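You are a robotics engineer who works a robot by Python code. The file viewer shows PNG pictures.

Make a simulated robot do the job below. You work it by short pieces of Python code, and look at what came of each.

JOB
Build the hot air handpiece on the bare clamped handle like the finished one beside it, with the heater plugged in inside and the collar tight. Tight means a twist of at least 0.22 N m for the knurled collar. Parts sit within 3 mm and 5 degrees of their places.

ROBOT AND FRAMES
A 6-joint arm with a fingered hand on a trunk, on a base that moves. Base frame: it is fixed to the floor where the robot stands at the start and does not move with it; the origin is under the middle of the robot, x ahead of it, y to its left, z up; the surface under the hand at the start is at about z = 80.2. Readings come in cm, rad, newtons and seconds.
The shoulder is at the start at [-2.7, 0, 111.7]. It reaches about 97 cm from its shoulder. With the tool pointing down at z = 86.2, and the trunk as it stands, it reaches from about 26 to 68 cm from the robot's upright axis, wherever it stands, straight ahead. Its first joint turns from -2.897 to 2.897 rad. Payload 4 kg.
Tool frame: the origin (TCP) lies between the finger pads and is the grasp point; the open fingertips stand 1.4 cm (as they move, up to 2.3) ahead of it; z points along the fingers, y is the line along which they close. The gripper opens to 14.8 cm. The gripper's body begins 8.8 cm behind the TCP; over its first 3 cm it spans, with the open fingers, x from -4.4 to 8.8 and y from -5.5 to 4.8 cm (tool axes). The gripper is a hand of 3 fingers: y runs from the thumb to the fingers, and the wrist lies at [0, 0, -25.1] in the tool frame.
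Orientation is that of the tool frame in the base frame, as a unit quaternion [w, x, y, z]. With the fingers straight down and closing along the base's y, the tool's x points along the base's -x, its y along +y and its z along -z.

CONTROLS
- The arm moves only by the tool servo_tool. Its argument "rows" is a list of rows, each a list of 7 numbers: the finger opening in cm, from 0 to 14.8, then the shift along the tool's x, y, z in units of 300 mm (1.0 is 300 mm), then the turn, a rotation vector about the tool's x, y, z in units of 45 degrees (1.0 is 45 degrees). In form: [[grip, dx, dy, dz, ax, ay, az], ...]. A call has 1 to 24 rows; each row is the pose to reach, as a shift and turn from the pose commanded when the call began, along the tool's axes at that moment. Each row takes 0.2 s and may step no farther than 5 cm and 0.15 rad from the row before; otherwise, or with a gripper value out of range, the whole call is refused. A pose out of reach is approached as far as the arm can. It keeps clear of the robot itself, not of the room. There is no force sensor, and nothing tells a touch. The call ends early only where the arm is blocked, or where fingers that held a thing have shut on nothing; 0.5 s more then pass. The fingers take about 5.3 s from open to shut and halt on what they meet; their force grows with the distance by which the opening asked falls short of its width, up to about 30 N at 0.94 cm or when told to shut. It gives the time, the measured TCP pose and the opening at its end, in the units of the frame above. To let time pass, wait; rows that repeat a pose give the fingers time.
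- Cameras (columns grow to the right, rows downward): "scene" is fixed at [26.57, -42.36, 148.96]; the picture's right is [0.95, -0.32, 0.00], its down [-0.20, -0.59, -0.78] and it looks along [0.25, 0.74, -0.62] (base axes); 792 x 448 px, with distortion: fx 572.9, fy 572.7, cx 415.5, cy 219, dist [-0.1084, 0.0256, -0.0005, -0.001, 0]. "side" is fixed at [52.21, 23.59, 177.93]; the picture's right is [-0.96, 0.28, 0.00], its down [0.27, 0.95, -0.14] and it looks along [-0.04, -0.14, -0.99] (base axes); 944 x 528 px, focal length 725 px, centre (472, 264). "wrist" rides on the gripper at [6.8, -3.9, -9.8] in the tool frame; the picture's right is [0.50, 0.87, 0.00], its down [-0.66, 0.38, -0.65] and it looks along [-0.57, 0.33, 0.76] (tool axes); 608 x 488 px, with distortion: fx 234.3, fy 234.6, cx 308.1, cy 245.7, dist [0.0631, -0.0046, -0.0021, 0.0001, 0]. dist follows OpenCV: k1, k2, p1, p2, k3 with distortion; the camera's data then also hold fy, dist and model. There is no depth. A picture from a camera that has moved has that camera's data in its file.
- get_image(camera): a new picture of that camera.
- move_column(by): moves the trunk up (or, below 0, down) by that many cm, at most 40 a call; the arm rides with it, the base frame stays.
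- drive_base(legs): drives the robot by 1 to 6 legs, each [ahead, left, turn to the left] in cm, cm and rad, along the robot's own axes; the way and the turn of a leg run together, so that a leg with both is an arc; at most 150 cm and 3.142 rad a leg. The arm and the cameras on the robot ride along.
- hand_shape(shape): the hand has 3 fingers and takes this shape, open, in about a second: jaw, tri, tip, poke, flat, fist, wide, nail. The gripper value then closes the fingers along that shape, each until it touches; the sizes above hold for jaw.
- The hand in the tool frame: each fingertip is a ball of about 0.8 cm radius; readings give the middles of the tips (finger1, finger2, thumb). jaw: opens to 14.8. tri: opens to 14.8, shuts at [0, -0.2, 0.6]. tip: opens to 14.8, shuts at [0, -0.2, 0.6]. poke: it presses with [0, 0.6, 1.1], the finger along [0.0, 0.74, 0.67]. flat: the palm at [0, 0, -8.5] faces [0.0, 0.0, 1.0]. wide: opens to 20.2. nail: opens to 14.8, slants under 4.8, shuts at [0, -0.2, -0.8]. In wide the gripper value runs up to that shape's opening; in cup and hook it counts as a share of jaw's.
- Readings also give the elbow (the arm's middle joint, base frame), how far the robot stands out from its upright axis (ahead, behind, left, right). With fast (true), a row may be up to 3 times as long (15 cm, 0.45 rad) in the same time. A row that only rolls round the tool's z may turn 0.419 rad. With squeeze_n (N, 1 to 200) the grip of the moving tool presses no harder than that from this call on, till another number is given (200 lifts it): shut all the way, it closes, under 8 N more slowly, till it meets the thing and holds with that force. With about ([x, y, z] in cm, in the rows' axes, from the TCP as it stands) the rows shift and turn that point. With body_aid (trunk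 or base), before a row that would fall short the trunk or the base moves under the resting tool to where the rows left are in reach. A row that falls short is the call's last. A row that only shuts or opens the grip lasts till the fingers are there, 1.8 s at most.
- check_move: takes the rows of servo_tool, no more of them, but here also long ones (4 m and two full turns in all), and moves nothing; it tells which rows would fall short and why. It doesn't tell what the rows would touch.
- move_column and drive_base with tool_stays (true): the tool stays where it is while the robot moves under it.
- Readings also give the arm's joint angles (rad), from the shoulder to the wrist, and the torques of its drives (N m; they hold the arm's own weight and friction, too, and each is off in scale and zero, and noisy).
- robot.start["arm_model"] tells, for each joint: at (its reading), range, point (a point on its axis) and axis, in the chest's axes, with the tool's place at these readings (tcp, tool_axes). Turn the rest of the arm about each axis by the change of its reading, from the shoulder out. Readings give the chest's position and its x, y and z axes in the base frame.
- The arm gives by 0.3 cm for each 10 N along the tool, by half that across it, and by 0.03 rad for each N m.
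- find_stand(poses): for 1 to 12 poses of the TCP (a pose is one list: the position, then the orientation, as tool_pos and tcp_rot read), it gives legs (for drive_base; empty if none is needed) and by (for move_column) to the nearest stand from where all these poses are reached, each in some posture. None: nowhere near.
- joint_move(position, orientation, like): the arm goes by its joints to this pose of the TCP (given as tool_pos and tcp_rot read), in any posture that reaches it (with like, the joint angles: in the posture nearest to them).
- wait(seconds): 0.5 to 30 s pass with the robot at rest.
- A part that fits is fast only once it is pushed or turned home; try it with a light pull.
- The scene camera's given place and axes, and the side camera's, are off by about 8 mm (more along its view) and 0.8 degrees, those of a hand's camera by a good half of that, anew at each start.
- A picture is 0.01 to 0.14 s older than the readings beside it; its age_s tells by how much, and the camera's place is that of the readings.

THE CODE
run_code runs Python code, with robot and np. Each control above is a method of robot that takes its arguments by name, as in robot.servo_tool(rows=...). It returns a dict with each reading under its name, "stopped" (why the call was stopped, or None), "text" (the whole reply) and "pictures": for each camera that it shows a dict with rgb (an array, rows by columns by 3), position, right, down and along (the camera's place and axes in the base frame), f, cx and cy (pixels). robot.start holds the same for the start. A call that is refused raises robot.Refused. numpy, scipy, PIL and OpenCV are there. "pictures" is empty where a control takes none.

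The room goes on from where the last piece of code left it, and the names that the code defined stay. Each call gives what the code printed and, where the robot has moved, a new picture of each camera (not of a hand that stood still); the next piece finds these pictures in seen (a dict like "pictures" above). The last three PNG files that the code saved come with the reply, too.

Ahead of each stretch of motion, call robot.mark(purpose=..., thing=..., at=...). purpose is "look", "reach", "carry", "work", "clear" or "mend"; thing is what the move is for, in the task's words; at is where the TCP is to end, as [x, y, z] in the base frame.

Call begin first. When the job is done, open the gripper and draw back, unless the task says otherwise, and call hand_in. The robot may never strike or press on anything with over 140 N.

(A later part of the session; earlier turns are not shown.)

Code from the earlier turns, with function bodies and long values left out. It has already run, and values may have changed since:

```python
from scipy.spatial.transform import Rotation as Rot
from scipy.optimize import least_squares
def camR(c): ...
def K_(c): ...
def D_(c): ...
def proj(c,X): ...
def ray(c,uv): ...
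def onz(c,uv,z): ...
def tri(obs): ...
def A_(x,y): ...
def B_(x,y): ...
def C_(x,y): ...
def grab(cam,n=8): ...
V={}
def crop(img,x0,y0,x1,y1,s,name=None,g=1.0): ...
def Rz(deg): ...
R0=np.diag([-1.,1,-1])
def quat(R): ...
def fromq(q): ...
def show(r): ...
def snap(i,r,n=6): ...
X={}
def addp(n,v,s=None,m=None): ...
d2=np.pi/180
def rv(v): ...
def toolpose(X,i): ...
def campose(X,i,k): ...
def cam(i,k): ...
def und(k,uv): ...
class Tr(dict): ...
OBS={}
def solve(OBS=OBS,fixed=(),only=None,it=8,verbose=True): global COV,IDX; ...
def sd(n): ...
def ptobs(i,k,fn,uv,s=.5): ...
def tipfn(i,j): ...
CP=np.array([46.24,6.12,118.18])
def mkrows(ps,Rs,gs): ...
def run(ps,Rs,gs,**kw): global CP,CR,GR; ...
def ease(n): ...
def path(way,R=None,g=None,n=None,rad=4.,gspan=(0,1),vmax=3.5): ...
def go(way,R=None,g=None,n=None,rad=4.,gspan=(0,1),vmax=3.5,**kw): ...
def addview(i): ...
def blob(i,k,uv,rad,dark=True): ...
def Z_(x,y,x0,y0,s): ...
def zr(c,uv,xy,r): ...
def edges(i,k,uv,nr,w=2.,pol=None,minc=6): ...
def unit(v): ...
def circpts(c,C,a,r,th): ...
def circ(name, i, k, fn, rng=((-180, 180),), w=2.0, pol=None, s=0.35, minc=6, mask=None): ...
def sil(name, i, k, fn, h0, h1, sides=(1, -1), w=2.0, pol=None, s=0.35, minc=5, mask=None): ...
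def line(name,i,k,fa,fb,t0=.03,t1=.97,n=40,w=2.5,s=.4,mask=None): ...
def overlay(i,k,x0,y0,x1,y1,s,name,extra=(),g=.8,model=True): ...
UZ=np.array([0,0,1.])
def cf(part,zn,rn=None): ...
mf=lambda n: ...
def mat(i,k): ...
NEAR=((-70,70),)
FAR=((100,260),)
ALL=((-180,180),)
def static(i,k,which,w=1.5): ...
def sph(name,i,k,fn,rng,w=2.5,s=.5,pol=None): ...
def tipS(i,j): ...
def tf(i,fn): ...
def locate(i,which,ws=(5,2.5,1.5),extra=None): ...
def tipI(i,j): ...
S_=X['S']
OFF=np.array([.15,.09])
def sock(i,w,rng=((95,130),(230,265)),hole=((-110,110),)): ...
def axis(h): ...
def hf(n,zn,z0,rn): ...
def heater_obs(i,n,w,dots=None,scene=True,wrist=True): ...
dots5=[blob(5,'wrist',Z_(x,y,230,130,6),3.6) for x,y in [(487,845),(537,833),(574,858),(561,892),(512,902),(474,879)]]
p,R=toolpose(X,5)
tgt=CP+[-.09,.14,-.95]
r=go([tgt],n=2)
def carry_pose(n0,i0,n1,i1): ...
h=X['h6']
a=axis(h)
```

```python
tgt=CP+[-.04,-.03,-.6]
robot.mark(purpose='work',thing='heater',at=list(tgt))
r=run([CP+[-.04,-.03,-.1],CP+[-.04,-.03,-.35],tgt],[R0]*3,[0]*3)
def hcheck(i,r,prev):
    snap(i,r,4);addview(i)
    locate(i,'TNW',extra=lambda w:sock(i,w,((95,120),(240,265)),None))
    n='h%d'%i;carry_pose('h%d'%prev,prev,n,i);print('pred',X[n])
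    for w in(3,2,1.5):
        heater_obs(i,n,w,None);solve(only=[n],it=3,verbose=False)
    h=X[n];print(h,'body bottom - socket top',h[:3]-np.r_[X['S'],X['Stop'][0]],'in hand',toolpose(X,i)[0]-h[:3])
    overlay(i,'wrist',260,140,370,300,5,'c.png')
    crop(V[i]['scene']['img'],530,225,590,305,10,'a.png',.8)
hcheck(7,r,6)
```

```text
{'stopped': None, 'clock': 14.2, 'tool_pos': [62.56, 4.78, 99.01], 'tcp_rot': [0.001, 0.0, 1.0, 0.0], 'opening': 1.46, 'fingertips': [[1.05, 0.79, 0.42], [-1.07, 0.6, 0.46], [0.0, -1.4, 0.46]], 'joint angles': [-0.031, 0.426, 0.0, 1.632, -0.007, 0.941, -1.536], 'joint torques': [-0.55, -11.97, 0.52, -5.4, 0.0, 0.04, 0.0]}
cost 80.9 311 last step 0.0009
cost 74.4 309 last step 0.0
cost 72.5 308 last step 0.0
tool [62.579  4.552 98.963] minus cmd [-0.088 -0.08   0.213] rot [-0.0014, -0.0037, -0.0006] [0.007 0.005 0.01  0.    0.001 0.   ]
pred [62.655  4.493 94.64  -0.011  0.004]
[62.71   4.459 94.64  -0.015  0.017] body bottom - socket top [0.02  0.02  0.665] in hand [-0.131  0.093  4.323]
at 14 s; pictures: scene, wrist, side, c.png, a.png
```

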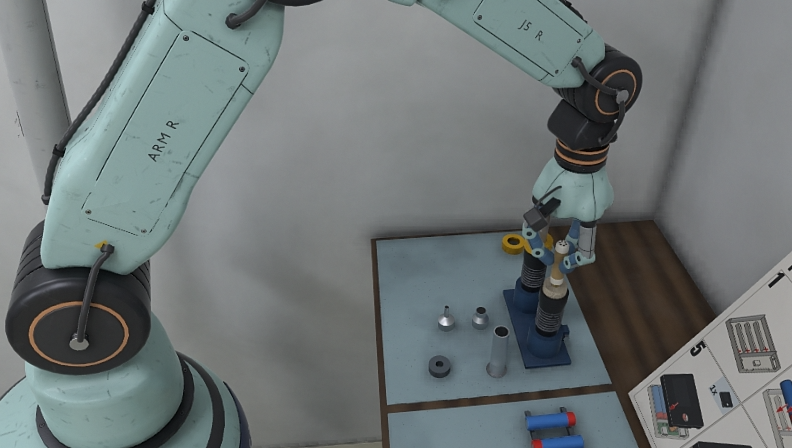

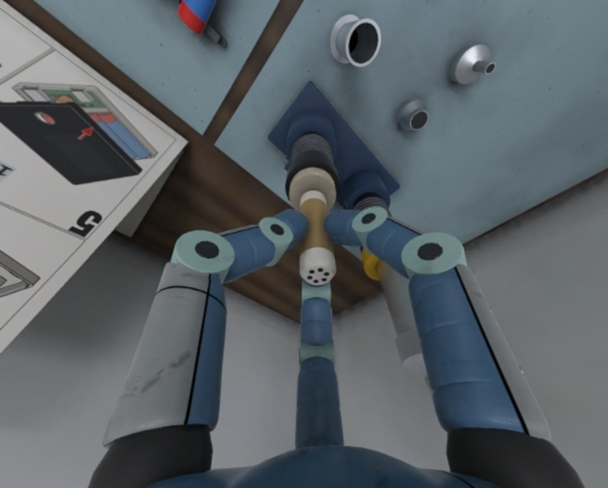

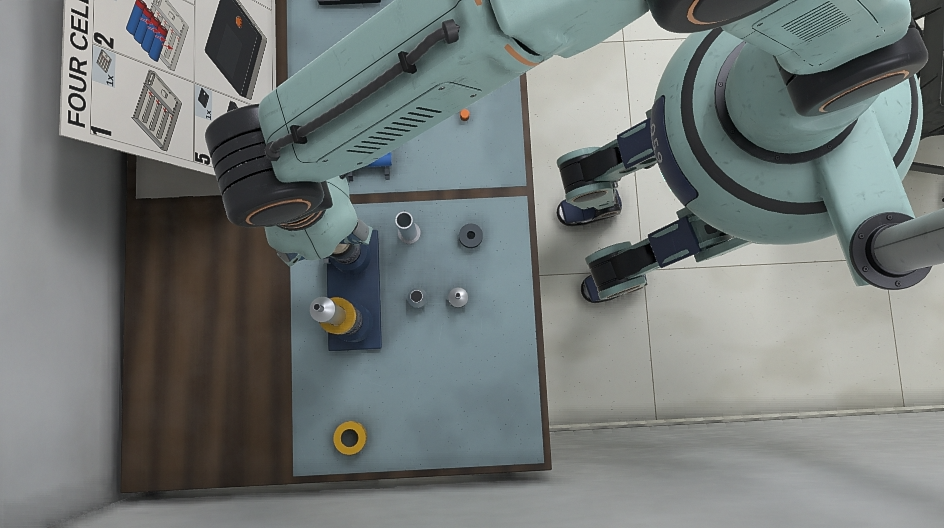

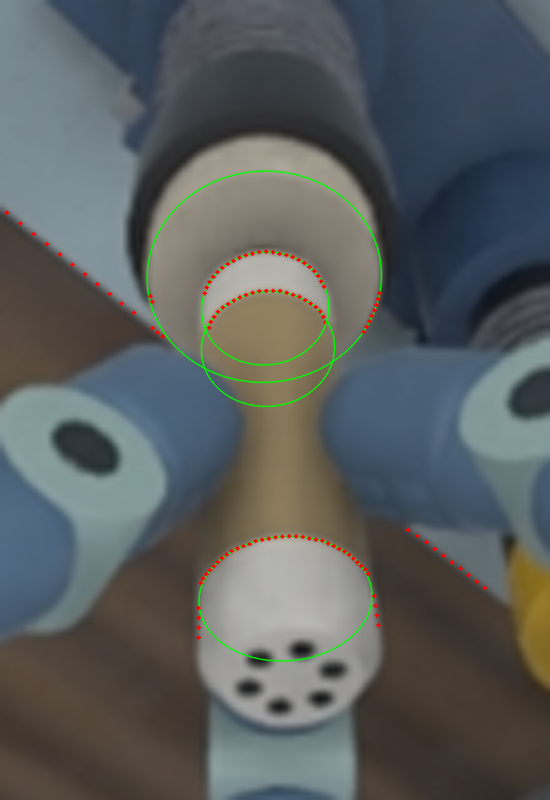

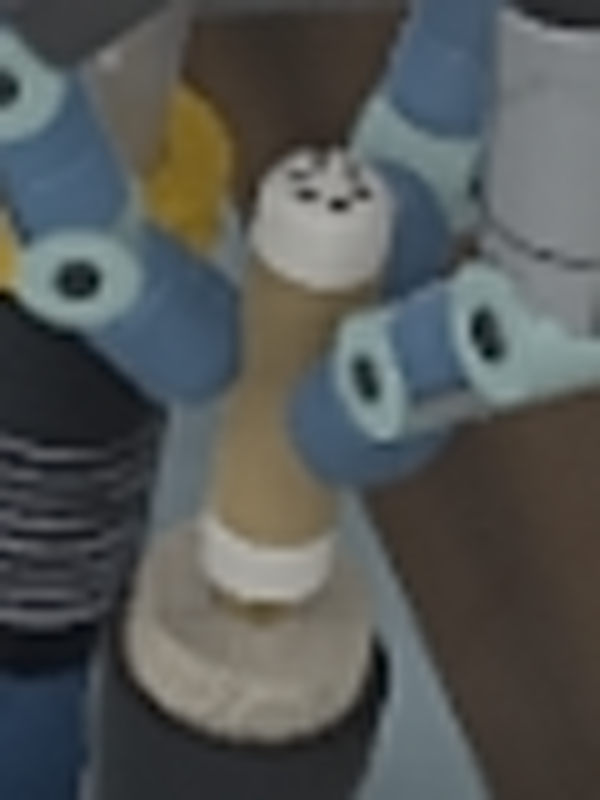

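```python
tgt=CP+[.07,-.07,-.9]
robot.mark(purpose='work',thing='heater',at=list(tgt))
r=run([CP+[.06,-.07,-.1],CP+[.07,-.07,-.35],CP+[.07,-.07,-.65],tgt],[R0]*4,[0]*4,squeeze_n=28)
hcheck(8,r,7)
```

```text
{'stopped': None, 'clock': 15.3, 'tool_pos': [62.67, 4.68, 98.29], 'tcp_rot': [0.001, 0.0, 1.0, 0.0], 'opening': 1.49, 'fingertips': [[1.05, 0.79, 0.42], [-1.07, 0.6, 0.46], [0.04, -1.28, 0.53]], 'joint angles': [-0.03, 0.438, 0.0, 1.634, -0.005, 0.927, -1.538], 'joint torques': [-0.18, -9.31, 0.47, -3.54, -0.14, -0.19, -0.02]}
cost 87.3 316 last step 0.0012
cost 83.2 315 last step 0.0002
cost 82.5 315 last step 0.0001
tool [62.653  4.492 98.287] minus cmd [-0.084 -0.07   0.437] rot [-0.001, -0.0034, -0.0006] [0.007 0.005 0.01  0.    0.001 0.   ]
pred [62.782  4.401 93.964 -0.015  0.017]
[62.703  4.445 94.096 -0.003  0.011] body bottom - socket top [0.013 0.006 0.122] in hand [-0.051  0.047  4.19 ]
at 15 s; pictures: scene, wrist, side, c.png, a.png
```

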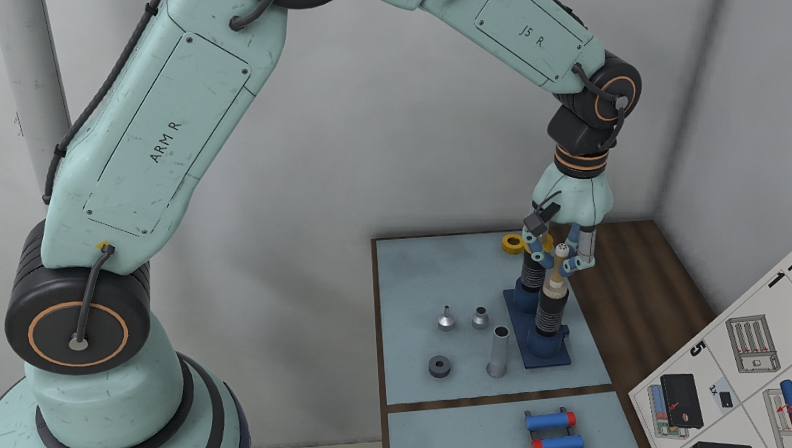

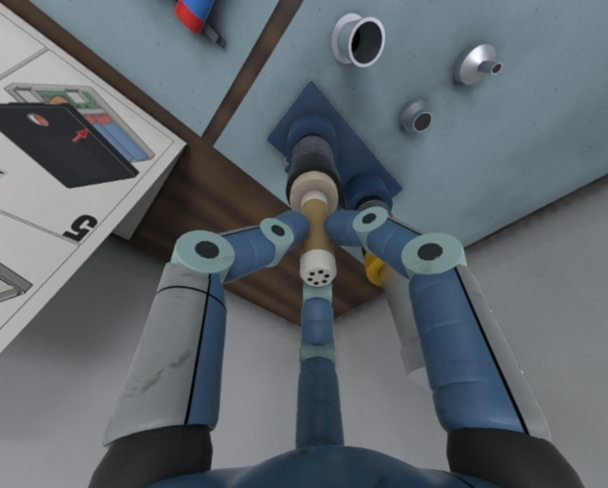

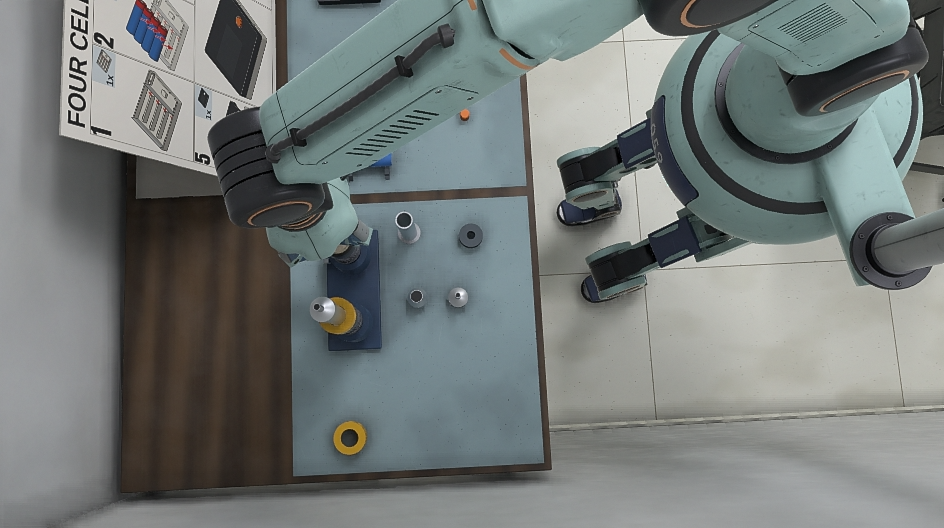

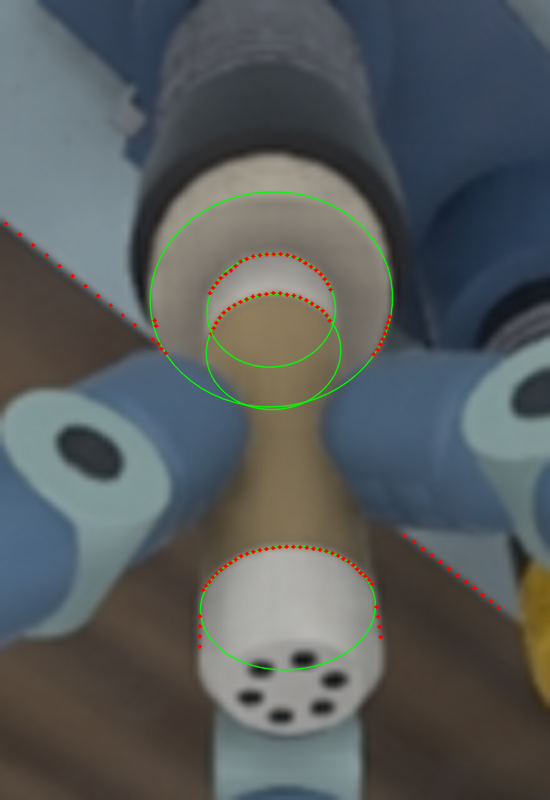

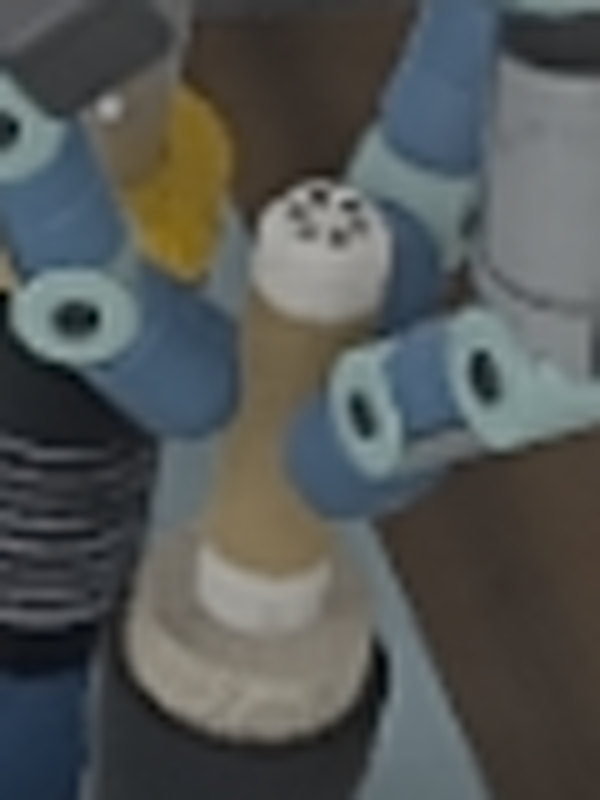

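```python
tgt=CP+[.0,-.02,-.4]
robot.mark(purpose='work',thing='heater',at=list(tgt))
r=run([CP+[0,-.02,-.2],tgt],[R0]*2,[0]*2)
hcheck(9,r,8)
```

```text
{'stopped': None, 'clock': 15.9, 'tool_pos': [62.78, 4.5, 98.12], 'tcp_rot': [0.002, 0.0, 1.0, 0.0], 'opening': 1.5, 'fingertips': [[1.05, 0.79, 0.42], [-0.99, 0.74, 0.4], [0.04, -1.28, 0.53]], 'joint angles': [-0.03, 0.44, 0.0, 1.634, -0.005, 0.923, -1.538], 'joint torques': [0.02, -6.86, 0.51, -1.55, 0.01, -0.26, -0.08]}
cost 83.7 315 last step 0.0022
cost 81.9 316 last step 0.0002
cost 79.9 315 last step 0.0
tool [62.65   4.462 98.203] minus cmd [-0.087 -0.08   0.753] rot [-0.0004, -0.0059, -0.0001] [0.007 0.005 0.01  0.    0.001 0.   ]
pred [62.711  4.417 94.013 -0.006  0.011]
[62.709  4.451 94.037 -0.003  0.002] body bottom - socket top [0.019 0.011 0.063] in hand [-0.059  0.011  4.166]
at 16 s; pictures: scene, wrist, side, c.png, a.png
```

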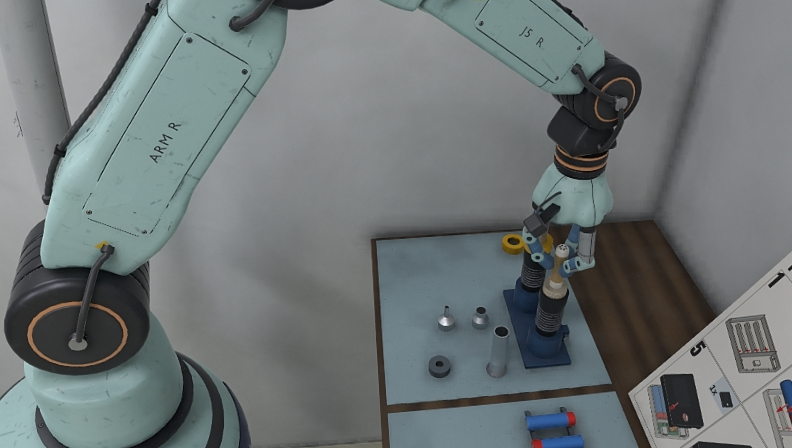

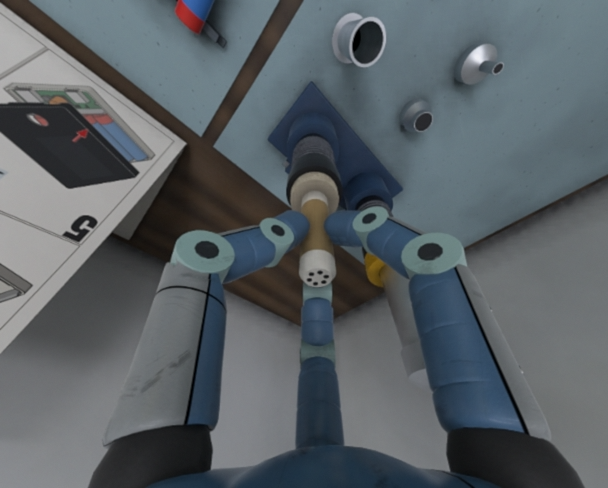

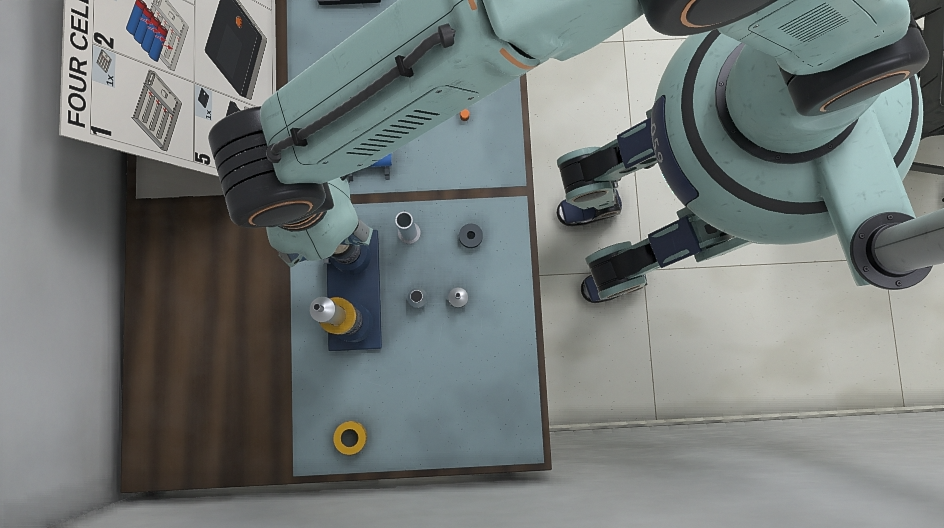

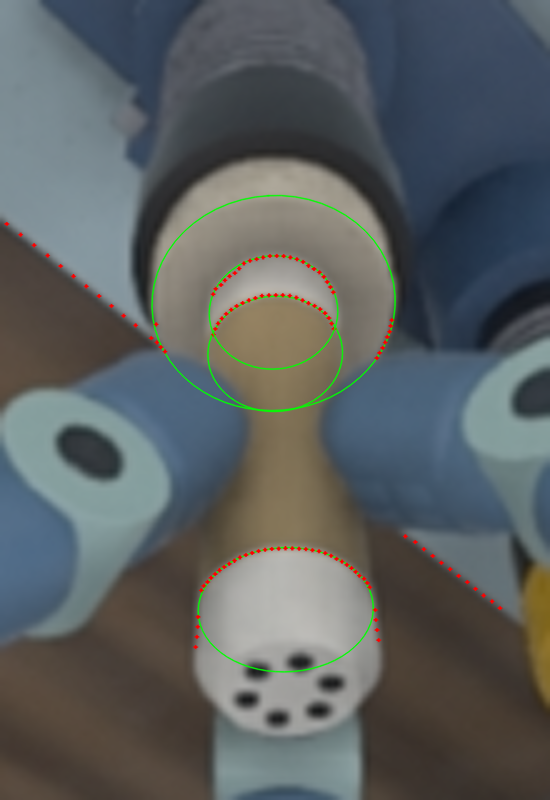

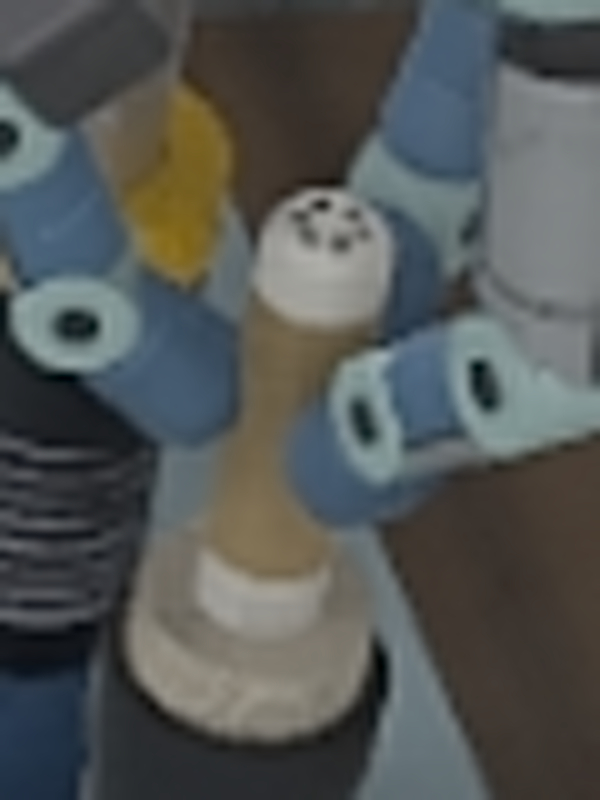

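```python
tgt=CP+[0,0,.97]
robot.mark(purpose='work',thing='heater',at=list(tgt))
r=run([CP+[0,0,.5],CP+[0,0,.85],tgt],[R0]*3,[0]*3)
hcheck(10,r,9)
```

```text
{'stopped': None, 'clock': 16.8, 'tool_pos': [62.57, 4.56, 98.24], 'tcp_rot': [0.0, 0.001, 1.0, 0.0], 'opening': 1.49, 'fingertips': [[1.05, 0.79, 0.42], [-1.07, 0.63, 0.47], [0.04, -1.28, 0.53]], 'joint angles': [-0.03, 0.436, 0.0, 1.634, -0.005, 0.932, -1.539], 'joint torques': [-0.16, -15.69, 0.61, -9.43, -0.11, 0.12, -0.05]}
cost 83.4 315 last step 0.0025
cost 80.5 316 last step 0.0003
cost 78.6 315 last step 0.0001
tool [62.646  4.456 98.3  ] minus cmd [-0.09  -0.086 -0.12 ] rot [-0.0004, -0.0005, -0.0003] [0.007 0.005 0.01  0.    0.001 0.   ]
pred [62.683  4.445 94.134  0.002  0.001]
[62.716  4.457 94.033 -0.004 -0.002] body bottom - socket top [0.026 0.017 0.058] in hand [-0.07  -0.001  4.267]
at 17 s; pictures: scene, wrist, side, c.png, a.png
```

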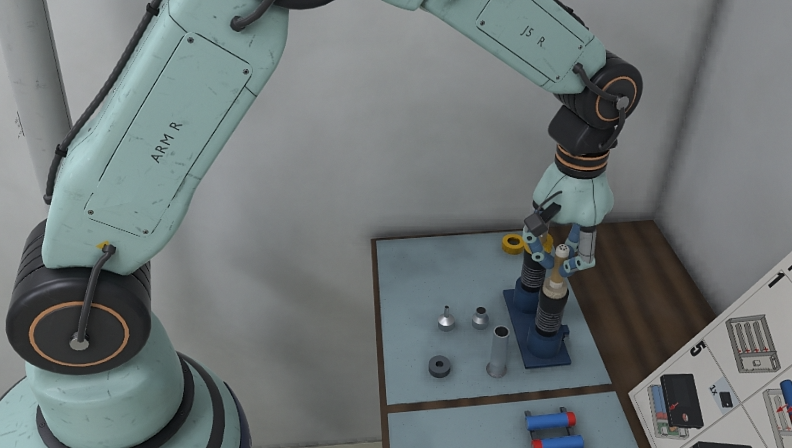

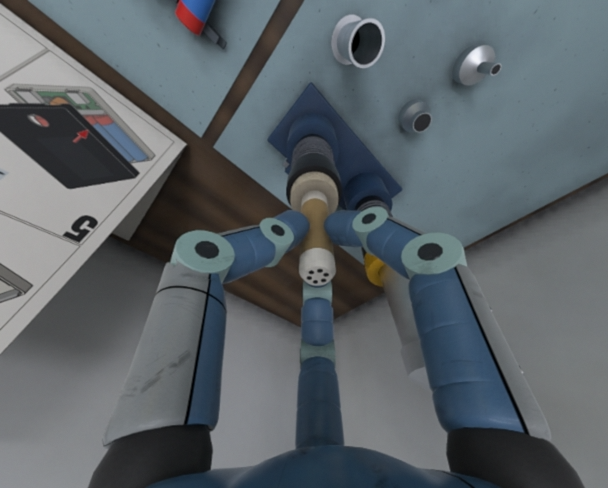

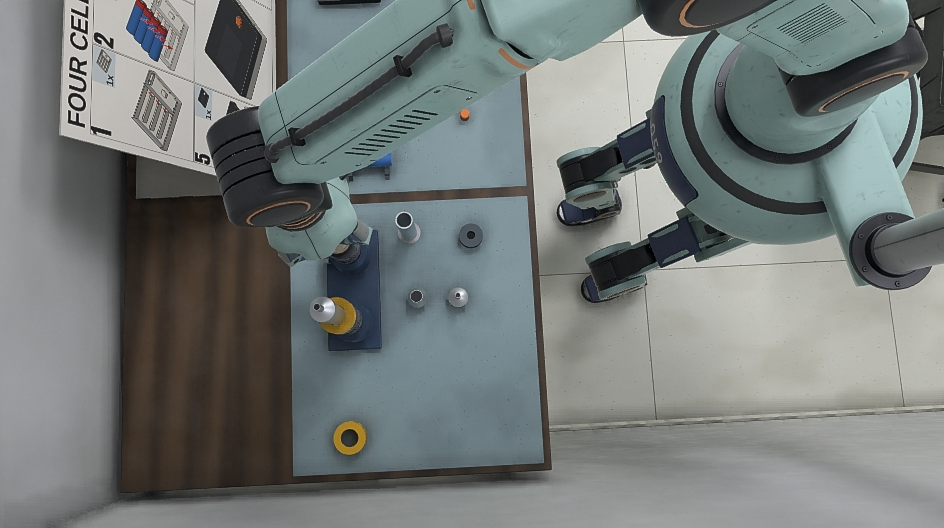

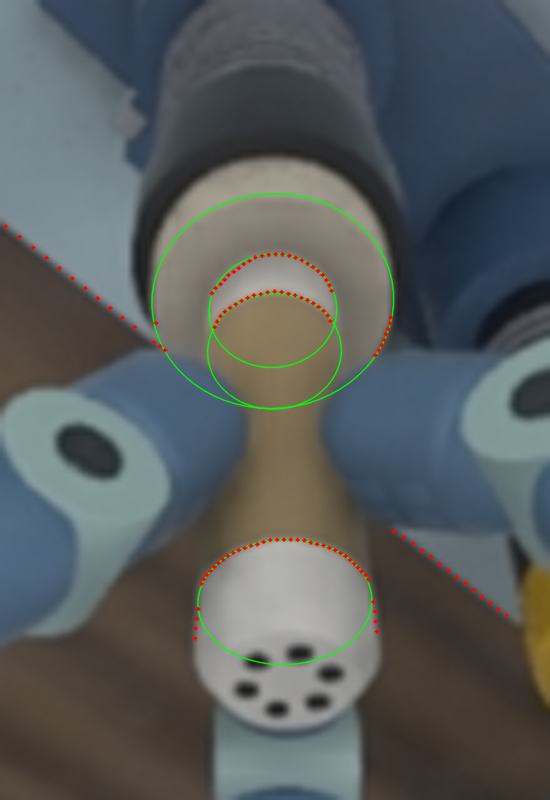

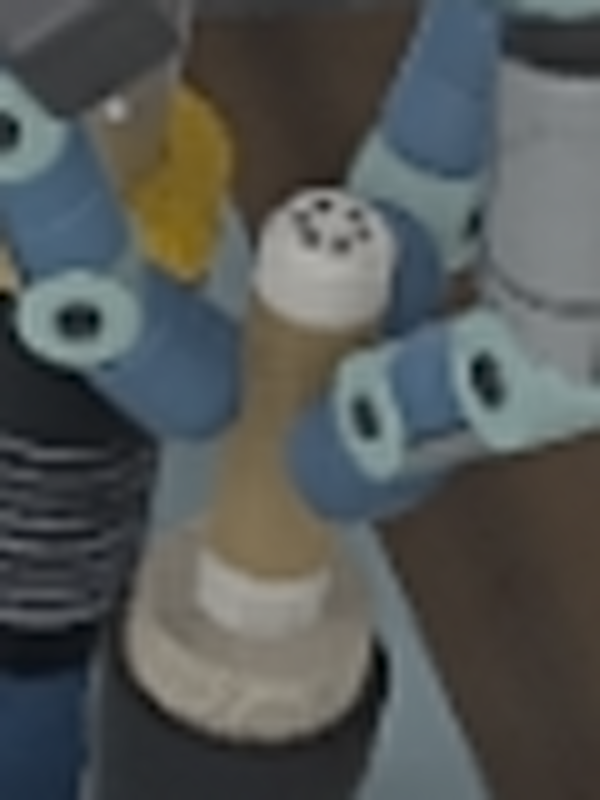

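```python
for i,n,a,b in[(5,'f1',Z_(290,232,500,200,9),(428,250)),(5,'th',Z_(743,457,500,200,9),(205,249)),(5,'f1d',Z_(367,411,500,200,9),(368,217.5)),(5,'thd',Z_(632,497,500,200,9),(276.5,229)),(2,'f1',Z_(248,400,375,255,8),(469.2,243.8)),(2,'th',Z_(610,521,375,255,8),(172.3,243.9)),(2,'f1d',Z_(248,400,375,255,8),(399.3,204.8)),(0,'f1',Z_(227,546,205,0,4),(531.6,242.1)),(0,'f1d',Z_(207,658,205,0,4),(505.3,169.5))]:
    Q,e=tri([(cam(i,'scene'),a),(cam(i,'wrist'),b)]);p,R=toolpose(X,i);q=R.T@(Q-p);print(i,n,q,np.hypot(*q[:2]).round(2),e)
print(X['S'],X['F'],X['T'],X['Fcone'],X['Ftip'],X['Fc0'],X['Fc1'],X['Cin'],X['Cbot'],X['Cout'],X['zm'])
crop(V[10]['wrist']['img'],315,0,515,145,5,'c.png',.8);
```

```text
5 f1 [ 4.244  1.54  -3.885] 4.51 [array([0.1, 0.2]), array([0.5, 0.4])]
5 th [ 0.842 -4.76  -3.988] 4.83 [array([ 0.1, -0.2]), array([ 0.2, -0.7])]
5 f1d [ 2.946  0.89  -0.792] 3.08 [array([-0., -0.]), array([-0.1,  0. ])]
5 thd [ 0.737 -2.533 -1.362] 2.64 [array([-0.,  0.]), array([-0. ,  0.1])]
2 f1 [  8.614 -12.292 -16.22 ] 15.01 [array([-1.3,  0.4]), array([ 3.1, -2.7])]
2 th [ 0.811 -5.604 -4.243] 5.66 [array([-0.,  0.]), array([0. , 0.1])]
2 f1d [ 4.246  1.394 -1.116] 4.47 [array([ 0.2, -0.2]), array([ 0.5, -0.8])]
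0 f1 [ 6.148  2.558 -4.783] 6.66 [array([ 0.4, -0.3]), array([ 0.9, -1.6])]
0 f1d [ 7.104  3.279 -1.495] 7.82 [array([ 0.2, -0. ]), array([ 0.5, -0.4])]
[62.69   4.439] [64.791 13.178] [54.562  3.371] [102.418   1.35 ] [105.232   0.28 ] [92.989] [94.513  2.2  ] [81.634  1.094] [80.23] [2.036] [80.168]
at 17 s; pictures: c.png
```

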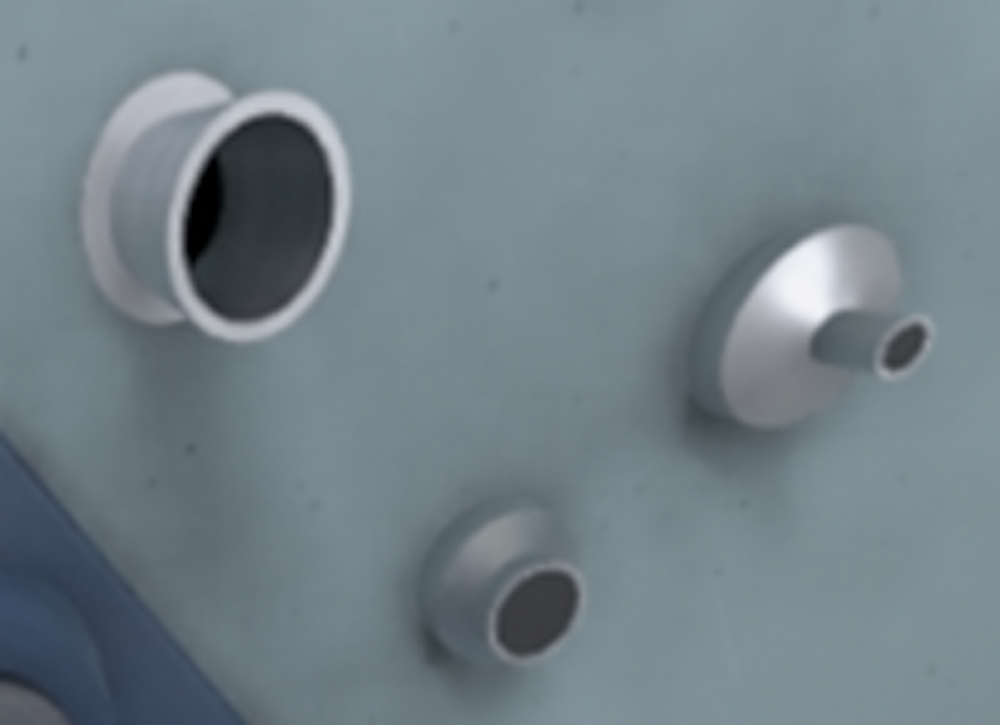

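```python
R20=Rz(20)@R0
T_=X['T']+[.12,.10]
robot.mark(purpose='clear',thing='heater',at=[CP[0],CP[1],103.5])
p0=CP+[0,0,-.12]
r=run([p0,p0],[R0]*2,[0,3.8]);
robot.mark(purpose='reach',thing='tube',at=[T_[0],T_[1],86.0])
ps,Rs,gs=path([[CP[0],CP[1],104.6],[T_[0],T_[1],104.6],[T_[0],T_[1],86.0]],R=R20,n=17,rad=3.0)
Rs=[Rz(20*float(np.clip((i-2)/6,0,1)))@R0 for i in range(len(ps))]
print(np.array(ps))
r=run(ps,Rs,gs)
snap(11,r);addview(11)
def tube_static(i,w):
    circ('Tfl',i,'wrist',cf('T','Tfl'),NEAR,w,None)
locate(11,'T')
print(X['T'])
overlay(11,'wrist',200,120,430,400,4,'c.png',extra=[(np.r_[X['T'],80.2],UZ,1.55)])
```

```text
{'stopped': None, 'clock': 18.1, 'tool_pos': [62.59, 4.55, 98.24], 'tcp_rot': [0.0, 0.001, 1.0, 0.0], 'opening': 4.03, 'fingertips': [[2.25, 1.44, 0.54], [-2.32, 1.35, 0.61], [-0.02, -2.67, 0.47]], 'joint angles': [-0.03, 0.436, 0.0, 1.634, -0.005, 0.93, -1.539], 'joint torques': [-0.17, -13.35, 0.59, -7.27, -0.12, -0.03, -0.03]}
[[ 62.737   4.542  98.562]
 [ 62.737   4.542  99.338]
 [ 62.737   4.542 100.603]
 [ 62.683   4.535 102.311]
 [ 61.701   4.404 104.086]
 [ 59.408   4.099 104.6  ]
 [ 56.79    3.751 104.519]
 [ 54.836   3.491 102.783]
 [ 54.682   3.471  99.959]
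 [ 54.682   3.471  97.17 ]
 [ 54.682   3.471  94.524]
 [ 54.682   3.471  92.111]
 [ 54.682   3.471  90.014]
 [ 54.682   3.471  88.303]
 [ 54.682   3.471  87.038]
 [ 54.682   3.471  86.262]
 [ 54.682   3.471  86.   ]]
{'stopped': None, 'clock': 21.8, 'tool_pos': [54.62, 3.33, 85.96], 'tcp_rot': [0.0, -0.171, 0.985, 0.001], 'opening': 3.94, 'fingertips': [[2.37, 1.31, 0.5], [-2.32, 1.35, 0.61], [-0.02, -2.67, 0.47]], 'joint angles': [-0.007, 0.501, 0.0, 1.993, -0.002, 0.508, -1.908], 'joint torques': [-0.39, -12.34, 0.56, -4.78, -0.12, -0.08, 0.02]}
cost 48.6 157 last step 0.0181
cost 40.9 156 last step 0.0064
cost 22.1 145 last step 0.0051
tool [54.743  3.248 86.002] minus cmd [ 0.061 -0.223  0.002] rot [0.0016, 0.0056, -0.0022] [0.009 0.005 0.01  0.001 0.001 0.   ]
[54.562  3.371]
at 22 s; pictures: scene, wrist, side, c.png
```

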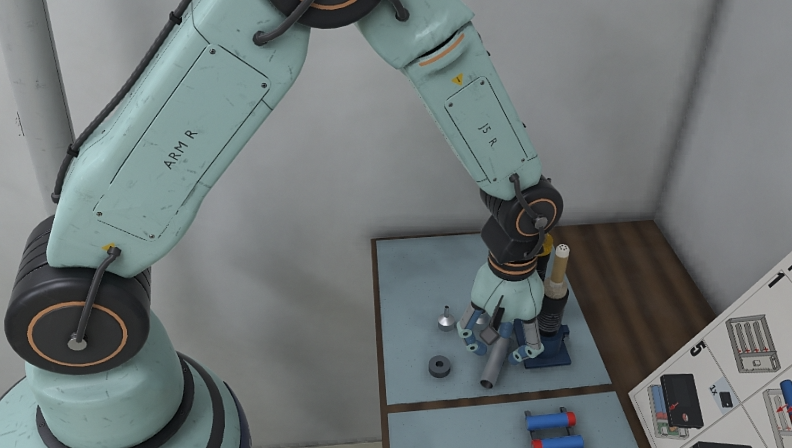

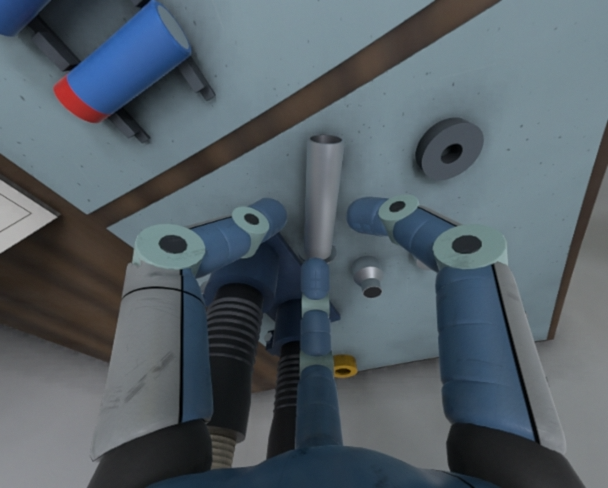

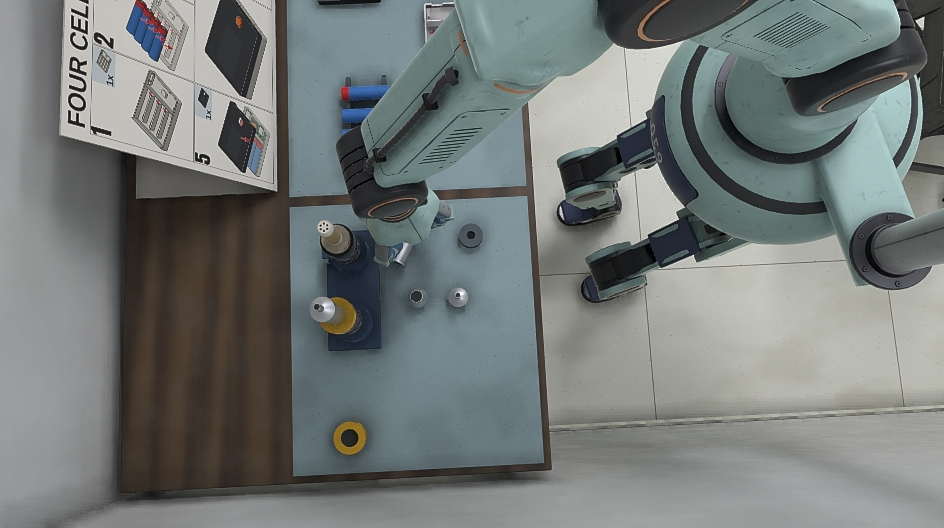

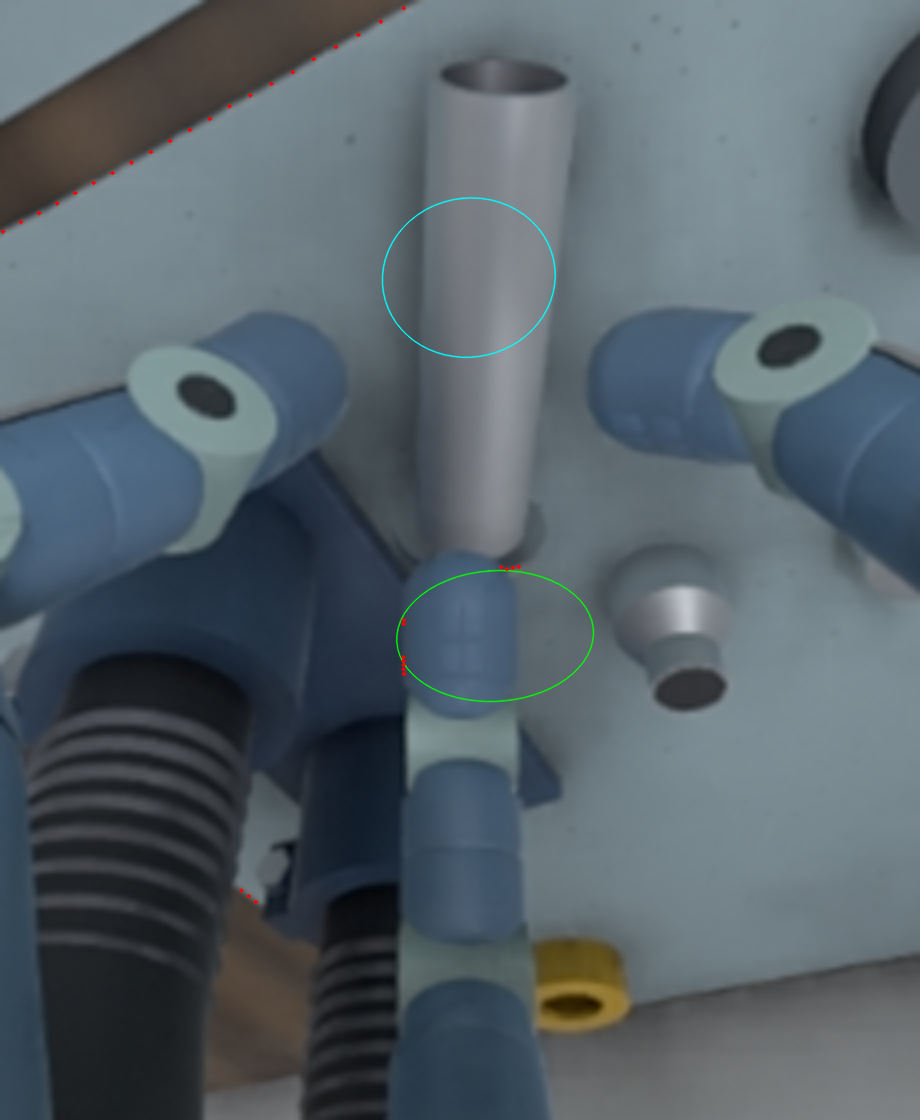

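```python
for k in list(OBS):
    if k[1]==11: del OBS[k]
# tube flange size from the earlier pictures
addp('Tfl',[80.35,1.5],np.array([.1,.3]))
for w in(2.5,1.5):
    for i in(5,10): circ('Tfl',i,'wrist',cf('T','Tfl'),((-100,100),),w,-1)
    circ('Tfl',0,'side',cf('T','Tfl'),((20,110),),w,-1)
    solve({k:f for k,f in OBS.items() if k[3]=='Tfl'},only=['Tfl'],it=3)
print('Tfl',X['Tfl'],sd('Tfl'))
X['v11'][:]=0
def holder(i,w): circ('Hhold',i,'wrist',cf('H','Hhold'),NEAR,w,1);circ('Hhold1',i,'wrist',cf('H','Hhold1','Hhold'),FAR,w,1)
locate(11,'W',extra=lambda w:holder(11,w))
crop(V[11]['scene']['img'],450,295,570,400,8,'a.png',.7)
crop(V[11]['side']['img'],310,195,470,315,6,'b.png',.7)
cw,cs,cd=cam(11,'wrist'),cam(11,'scene'),cam(11,'side')
print(tri([(cw,Z_(504,77,200,120,4)),(cs,(486.5,384))]),onz(cw,Z_(470,525,200,120,4),81.7))
```

```text
cost 14.6 80 last step 0.005
cost 15.5 82 last step 0.0
Tfl [80.373  1.528] [0.054 0.003]
cost 40.9 254 last step 0.0001
cost 34.5 254 last step 0.0
cost 34.6 254 last step 0.0
tool [54.6    3.283 85.995] minus cmd [-0.082 -0.188 -0.005] rot [0.0011, -0.0007, -0.0038] [0.007 0.004 0.008 0.001 0.001 0.   ]
(array([51.763,  0.779, 81.227]), [array([-0.6,  0.1]), array([-0.2, -0. ])]) [57.297  6.916 81.7  ]
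at 22 s; pictures: a.png, b.png
```

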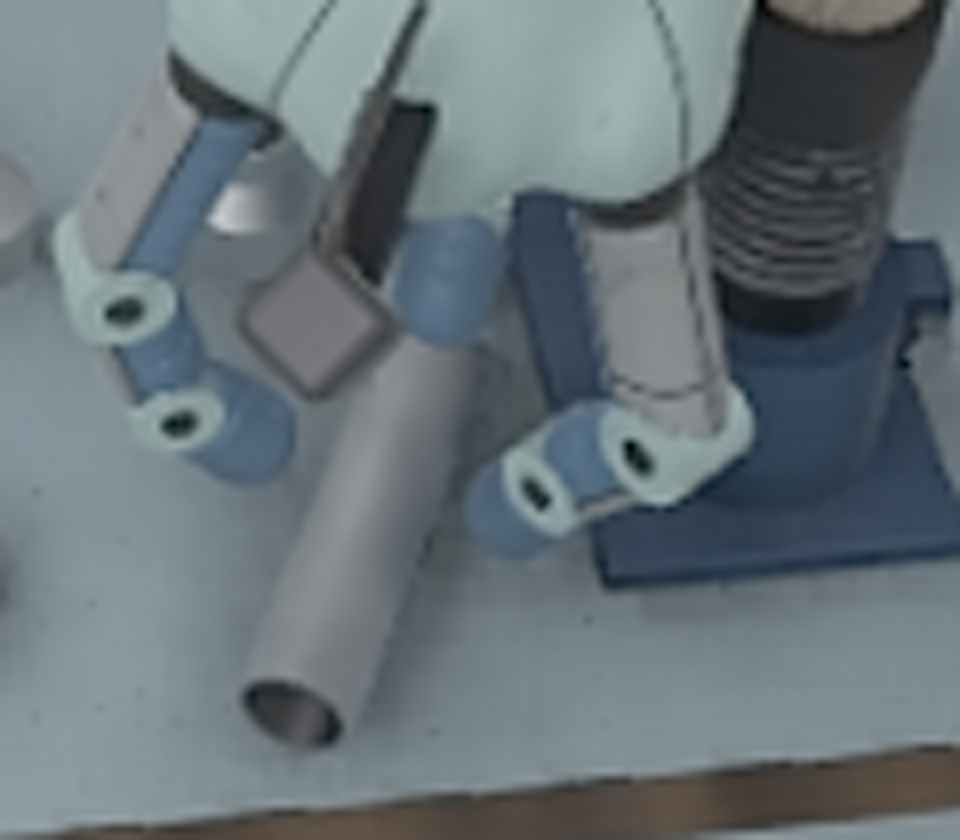

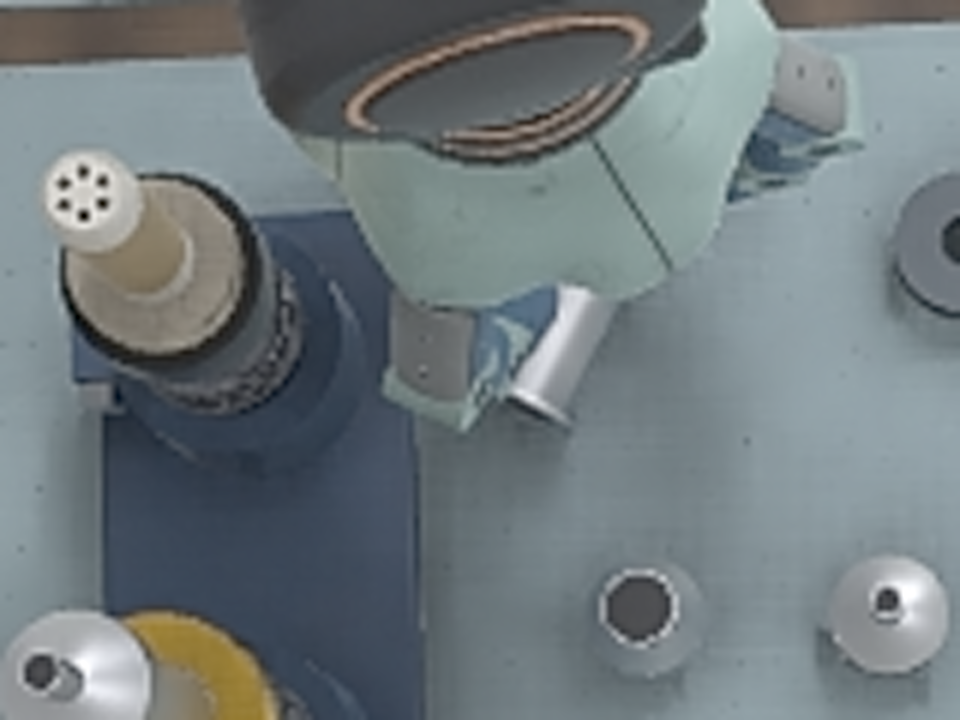

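```python
AM=robot.start['arm_model']
rr=V[11]['r'];print(rr['chest position'],rr['chest axes'])
CH_p=np.mean([V[i]['r']['chest position'] for i in range(1,12)],0);CH_R=camR(dict(zip(('right','down','along'),np.mean([V[i]['r']['chest axes'] for i in range(1,12)],0)))).T
JI=[0,1,3,4,5,6]
def fk(q,full=False):
    R=np.eye(3);t=np.zeros(3);pts_=[]
    for j in JI:
        a=unit(AM['axis'][j]);p=np.array(AM['point'][j]);pts_.append(CH_p+CH_R@(R@p+t))
        Rj=rv(a*(q[j]-AM['at'][j]));t=t+R@(p-Rj@p);R=R@Rj
    p=CH_p+CH_R@(R@np.array(AM['tcp'])+t);Rt=CH_R@R@np.array(AM['tool_axes']).T
    return (p,Rt,pts_) if full else (p,Rt)
def ik(p,R,q0):
    def f(x):
        q=np.zeros(7);q[JI]=x;a,b=fk(q);return np.r_[a-p,30*Rot.from_matrix(b@R.T).as_rotvec()]
    s=least_squares(f,np.array(q0)[JI]);q=np.zeros(7);q[JI]=s.x;return q,np.abs(s.fun).max()
for i in(2,3,4,5,6,7,8,9,10,11):
    p,R=fk(V[i]['r']['joint angles']);a,b=toolpose(X,i);print(i,p-a,Rot.from_matrix(R@b.T).as_rotvec())
TL=X['Tin'][0]-X['zm'][0];print('tube length',TL)
addp('tl',[51.76,.78,228*d2])
sl=(X['Tfl'][1]-X['Tout'][0])/(TL-.2)
def tl(X,h,r):
    t=X['tl'];u=unit([np.cos(t[2]),np.sin(t[2]),-sl]);return np.r_[t[:2],X['zm'][0]+1.1]-u*h,u,r
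for w in(3,1.5):
    for k in('wrist','scene'):
        circ('Tin',11,k,lambda X:tl(X,0,.895),ALL,min(w,2),1)
    sil('T',11,'wrist',lambda X:tl(X,0,1.1),-6,-.3,w=w,pol=(-2,1,1))
    sil('T',11,'side',lambda X:tl(X,0,1.1),-7.8,-6,w=1.5,pol=None)
    solve(only=['tl'],it=3)
print(X['tl'],X['tl'][2]/d2,tl(X,TL,0))
overlay(11,'wrist',260,120,380,280,6,'c.png',extra=[tl(X,TL-.2,1.53),tl(X,0,1.1)])
overlay(11,'side',370,225,430,285,12,'b.png',extra=[tl(X,TL-.2,1.53),tl(X,5,1.1)])
```

```text
[6.05, 3.06, 112.02] [[0.9901, 0.0, -0.1403], [0.0, 1.0, 0.0], [0.1403, 0.0, 0.9901]]
2 [ 0.032  0.058 -0.09 ] [ 0.    -0.001  0.001]
3 [ 0.058  0.063 -0.125] [0.    0.    0.001]
4 [ 0.022  0.006 -0.127] [ 0.     0.    -0.001]
5 [ 0.016  0.081 -0.113] [0.    0.001 0.001]
6 [-0.004  0.025 -0.073] [ 0.001  0.001 -0.001]
7 [ 0.049  0.003 -0.108] [0.    0.002 0.   ]
8 [ 0.084  0.056 -0.135] [0.001 0.002 0.   ]
9 [ 0.161  0.089 -0.158] [ 0.001  0.002 -0.   ]
10 [-0.008  0.089 -0.041] [0.001 0.002 0.001]
11 [ 0.021  0.032 -0.115] [-0.001  0.002  0.001]
tube length 8.47142716623543
cost 53.0 110 last step 0.0008
cost 46.5 107 last step 0.0002
[51.734  0.773  3.968] 227.3254207686599 (array([57.469,  6.993, 81.705]), array([-0.677, -0.734, -0.052]), 0)
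at 22 s; pictures: c.png, b.png
```

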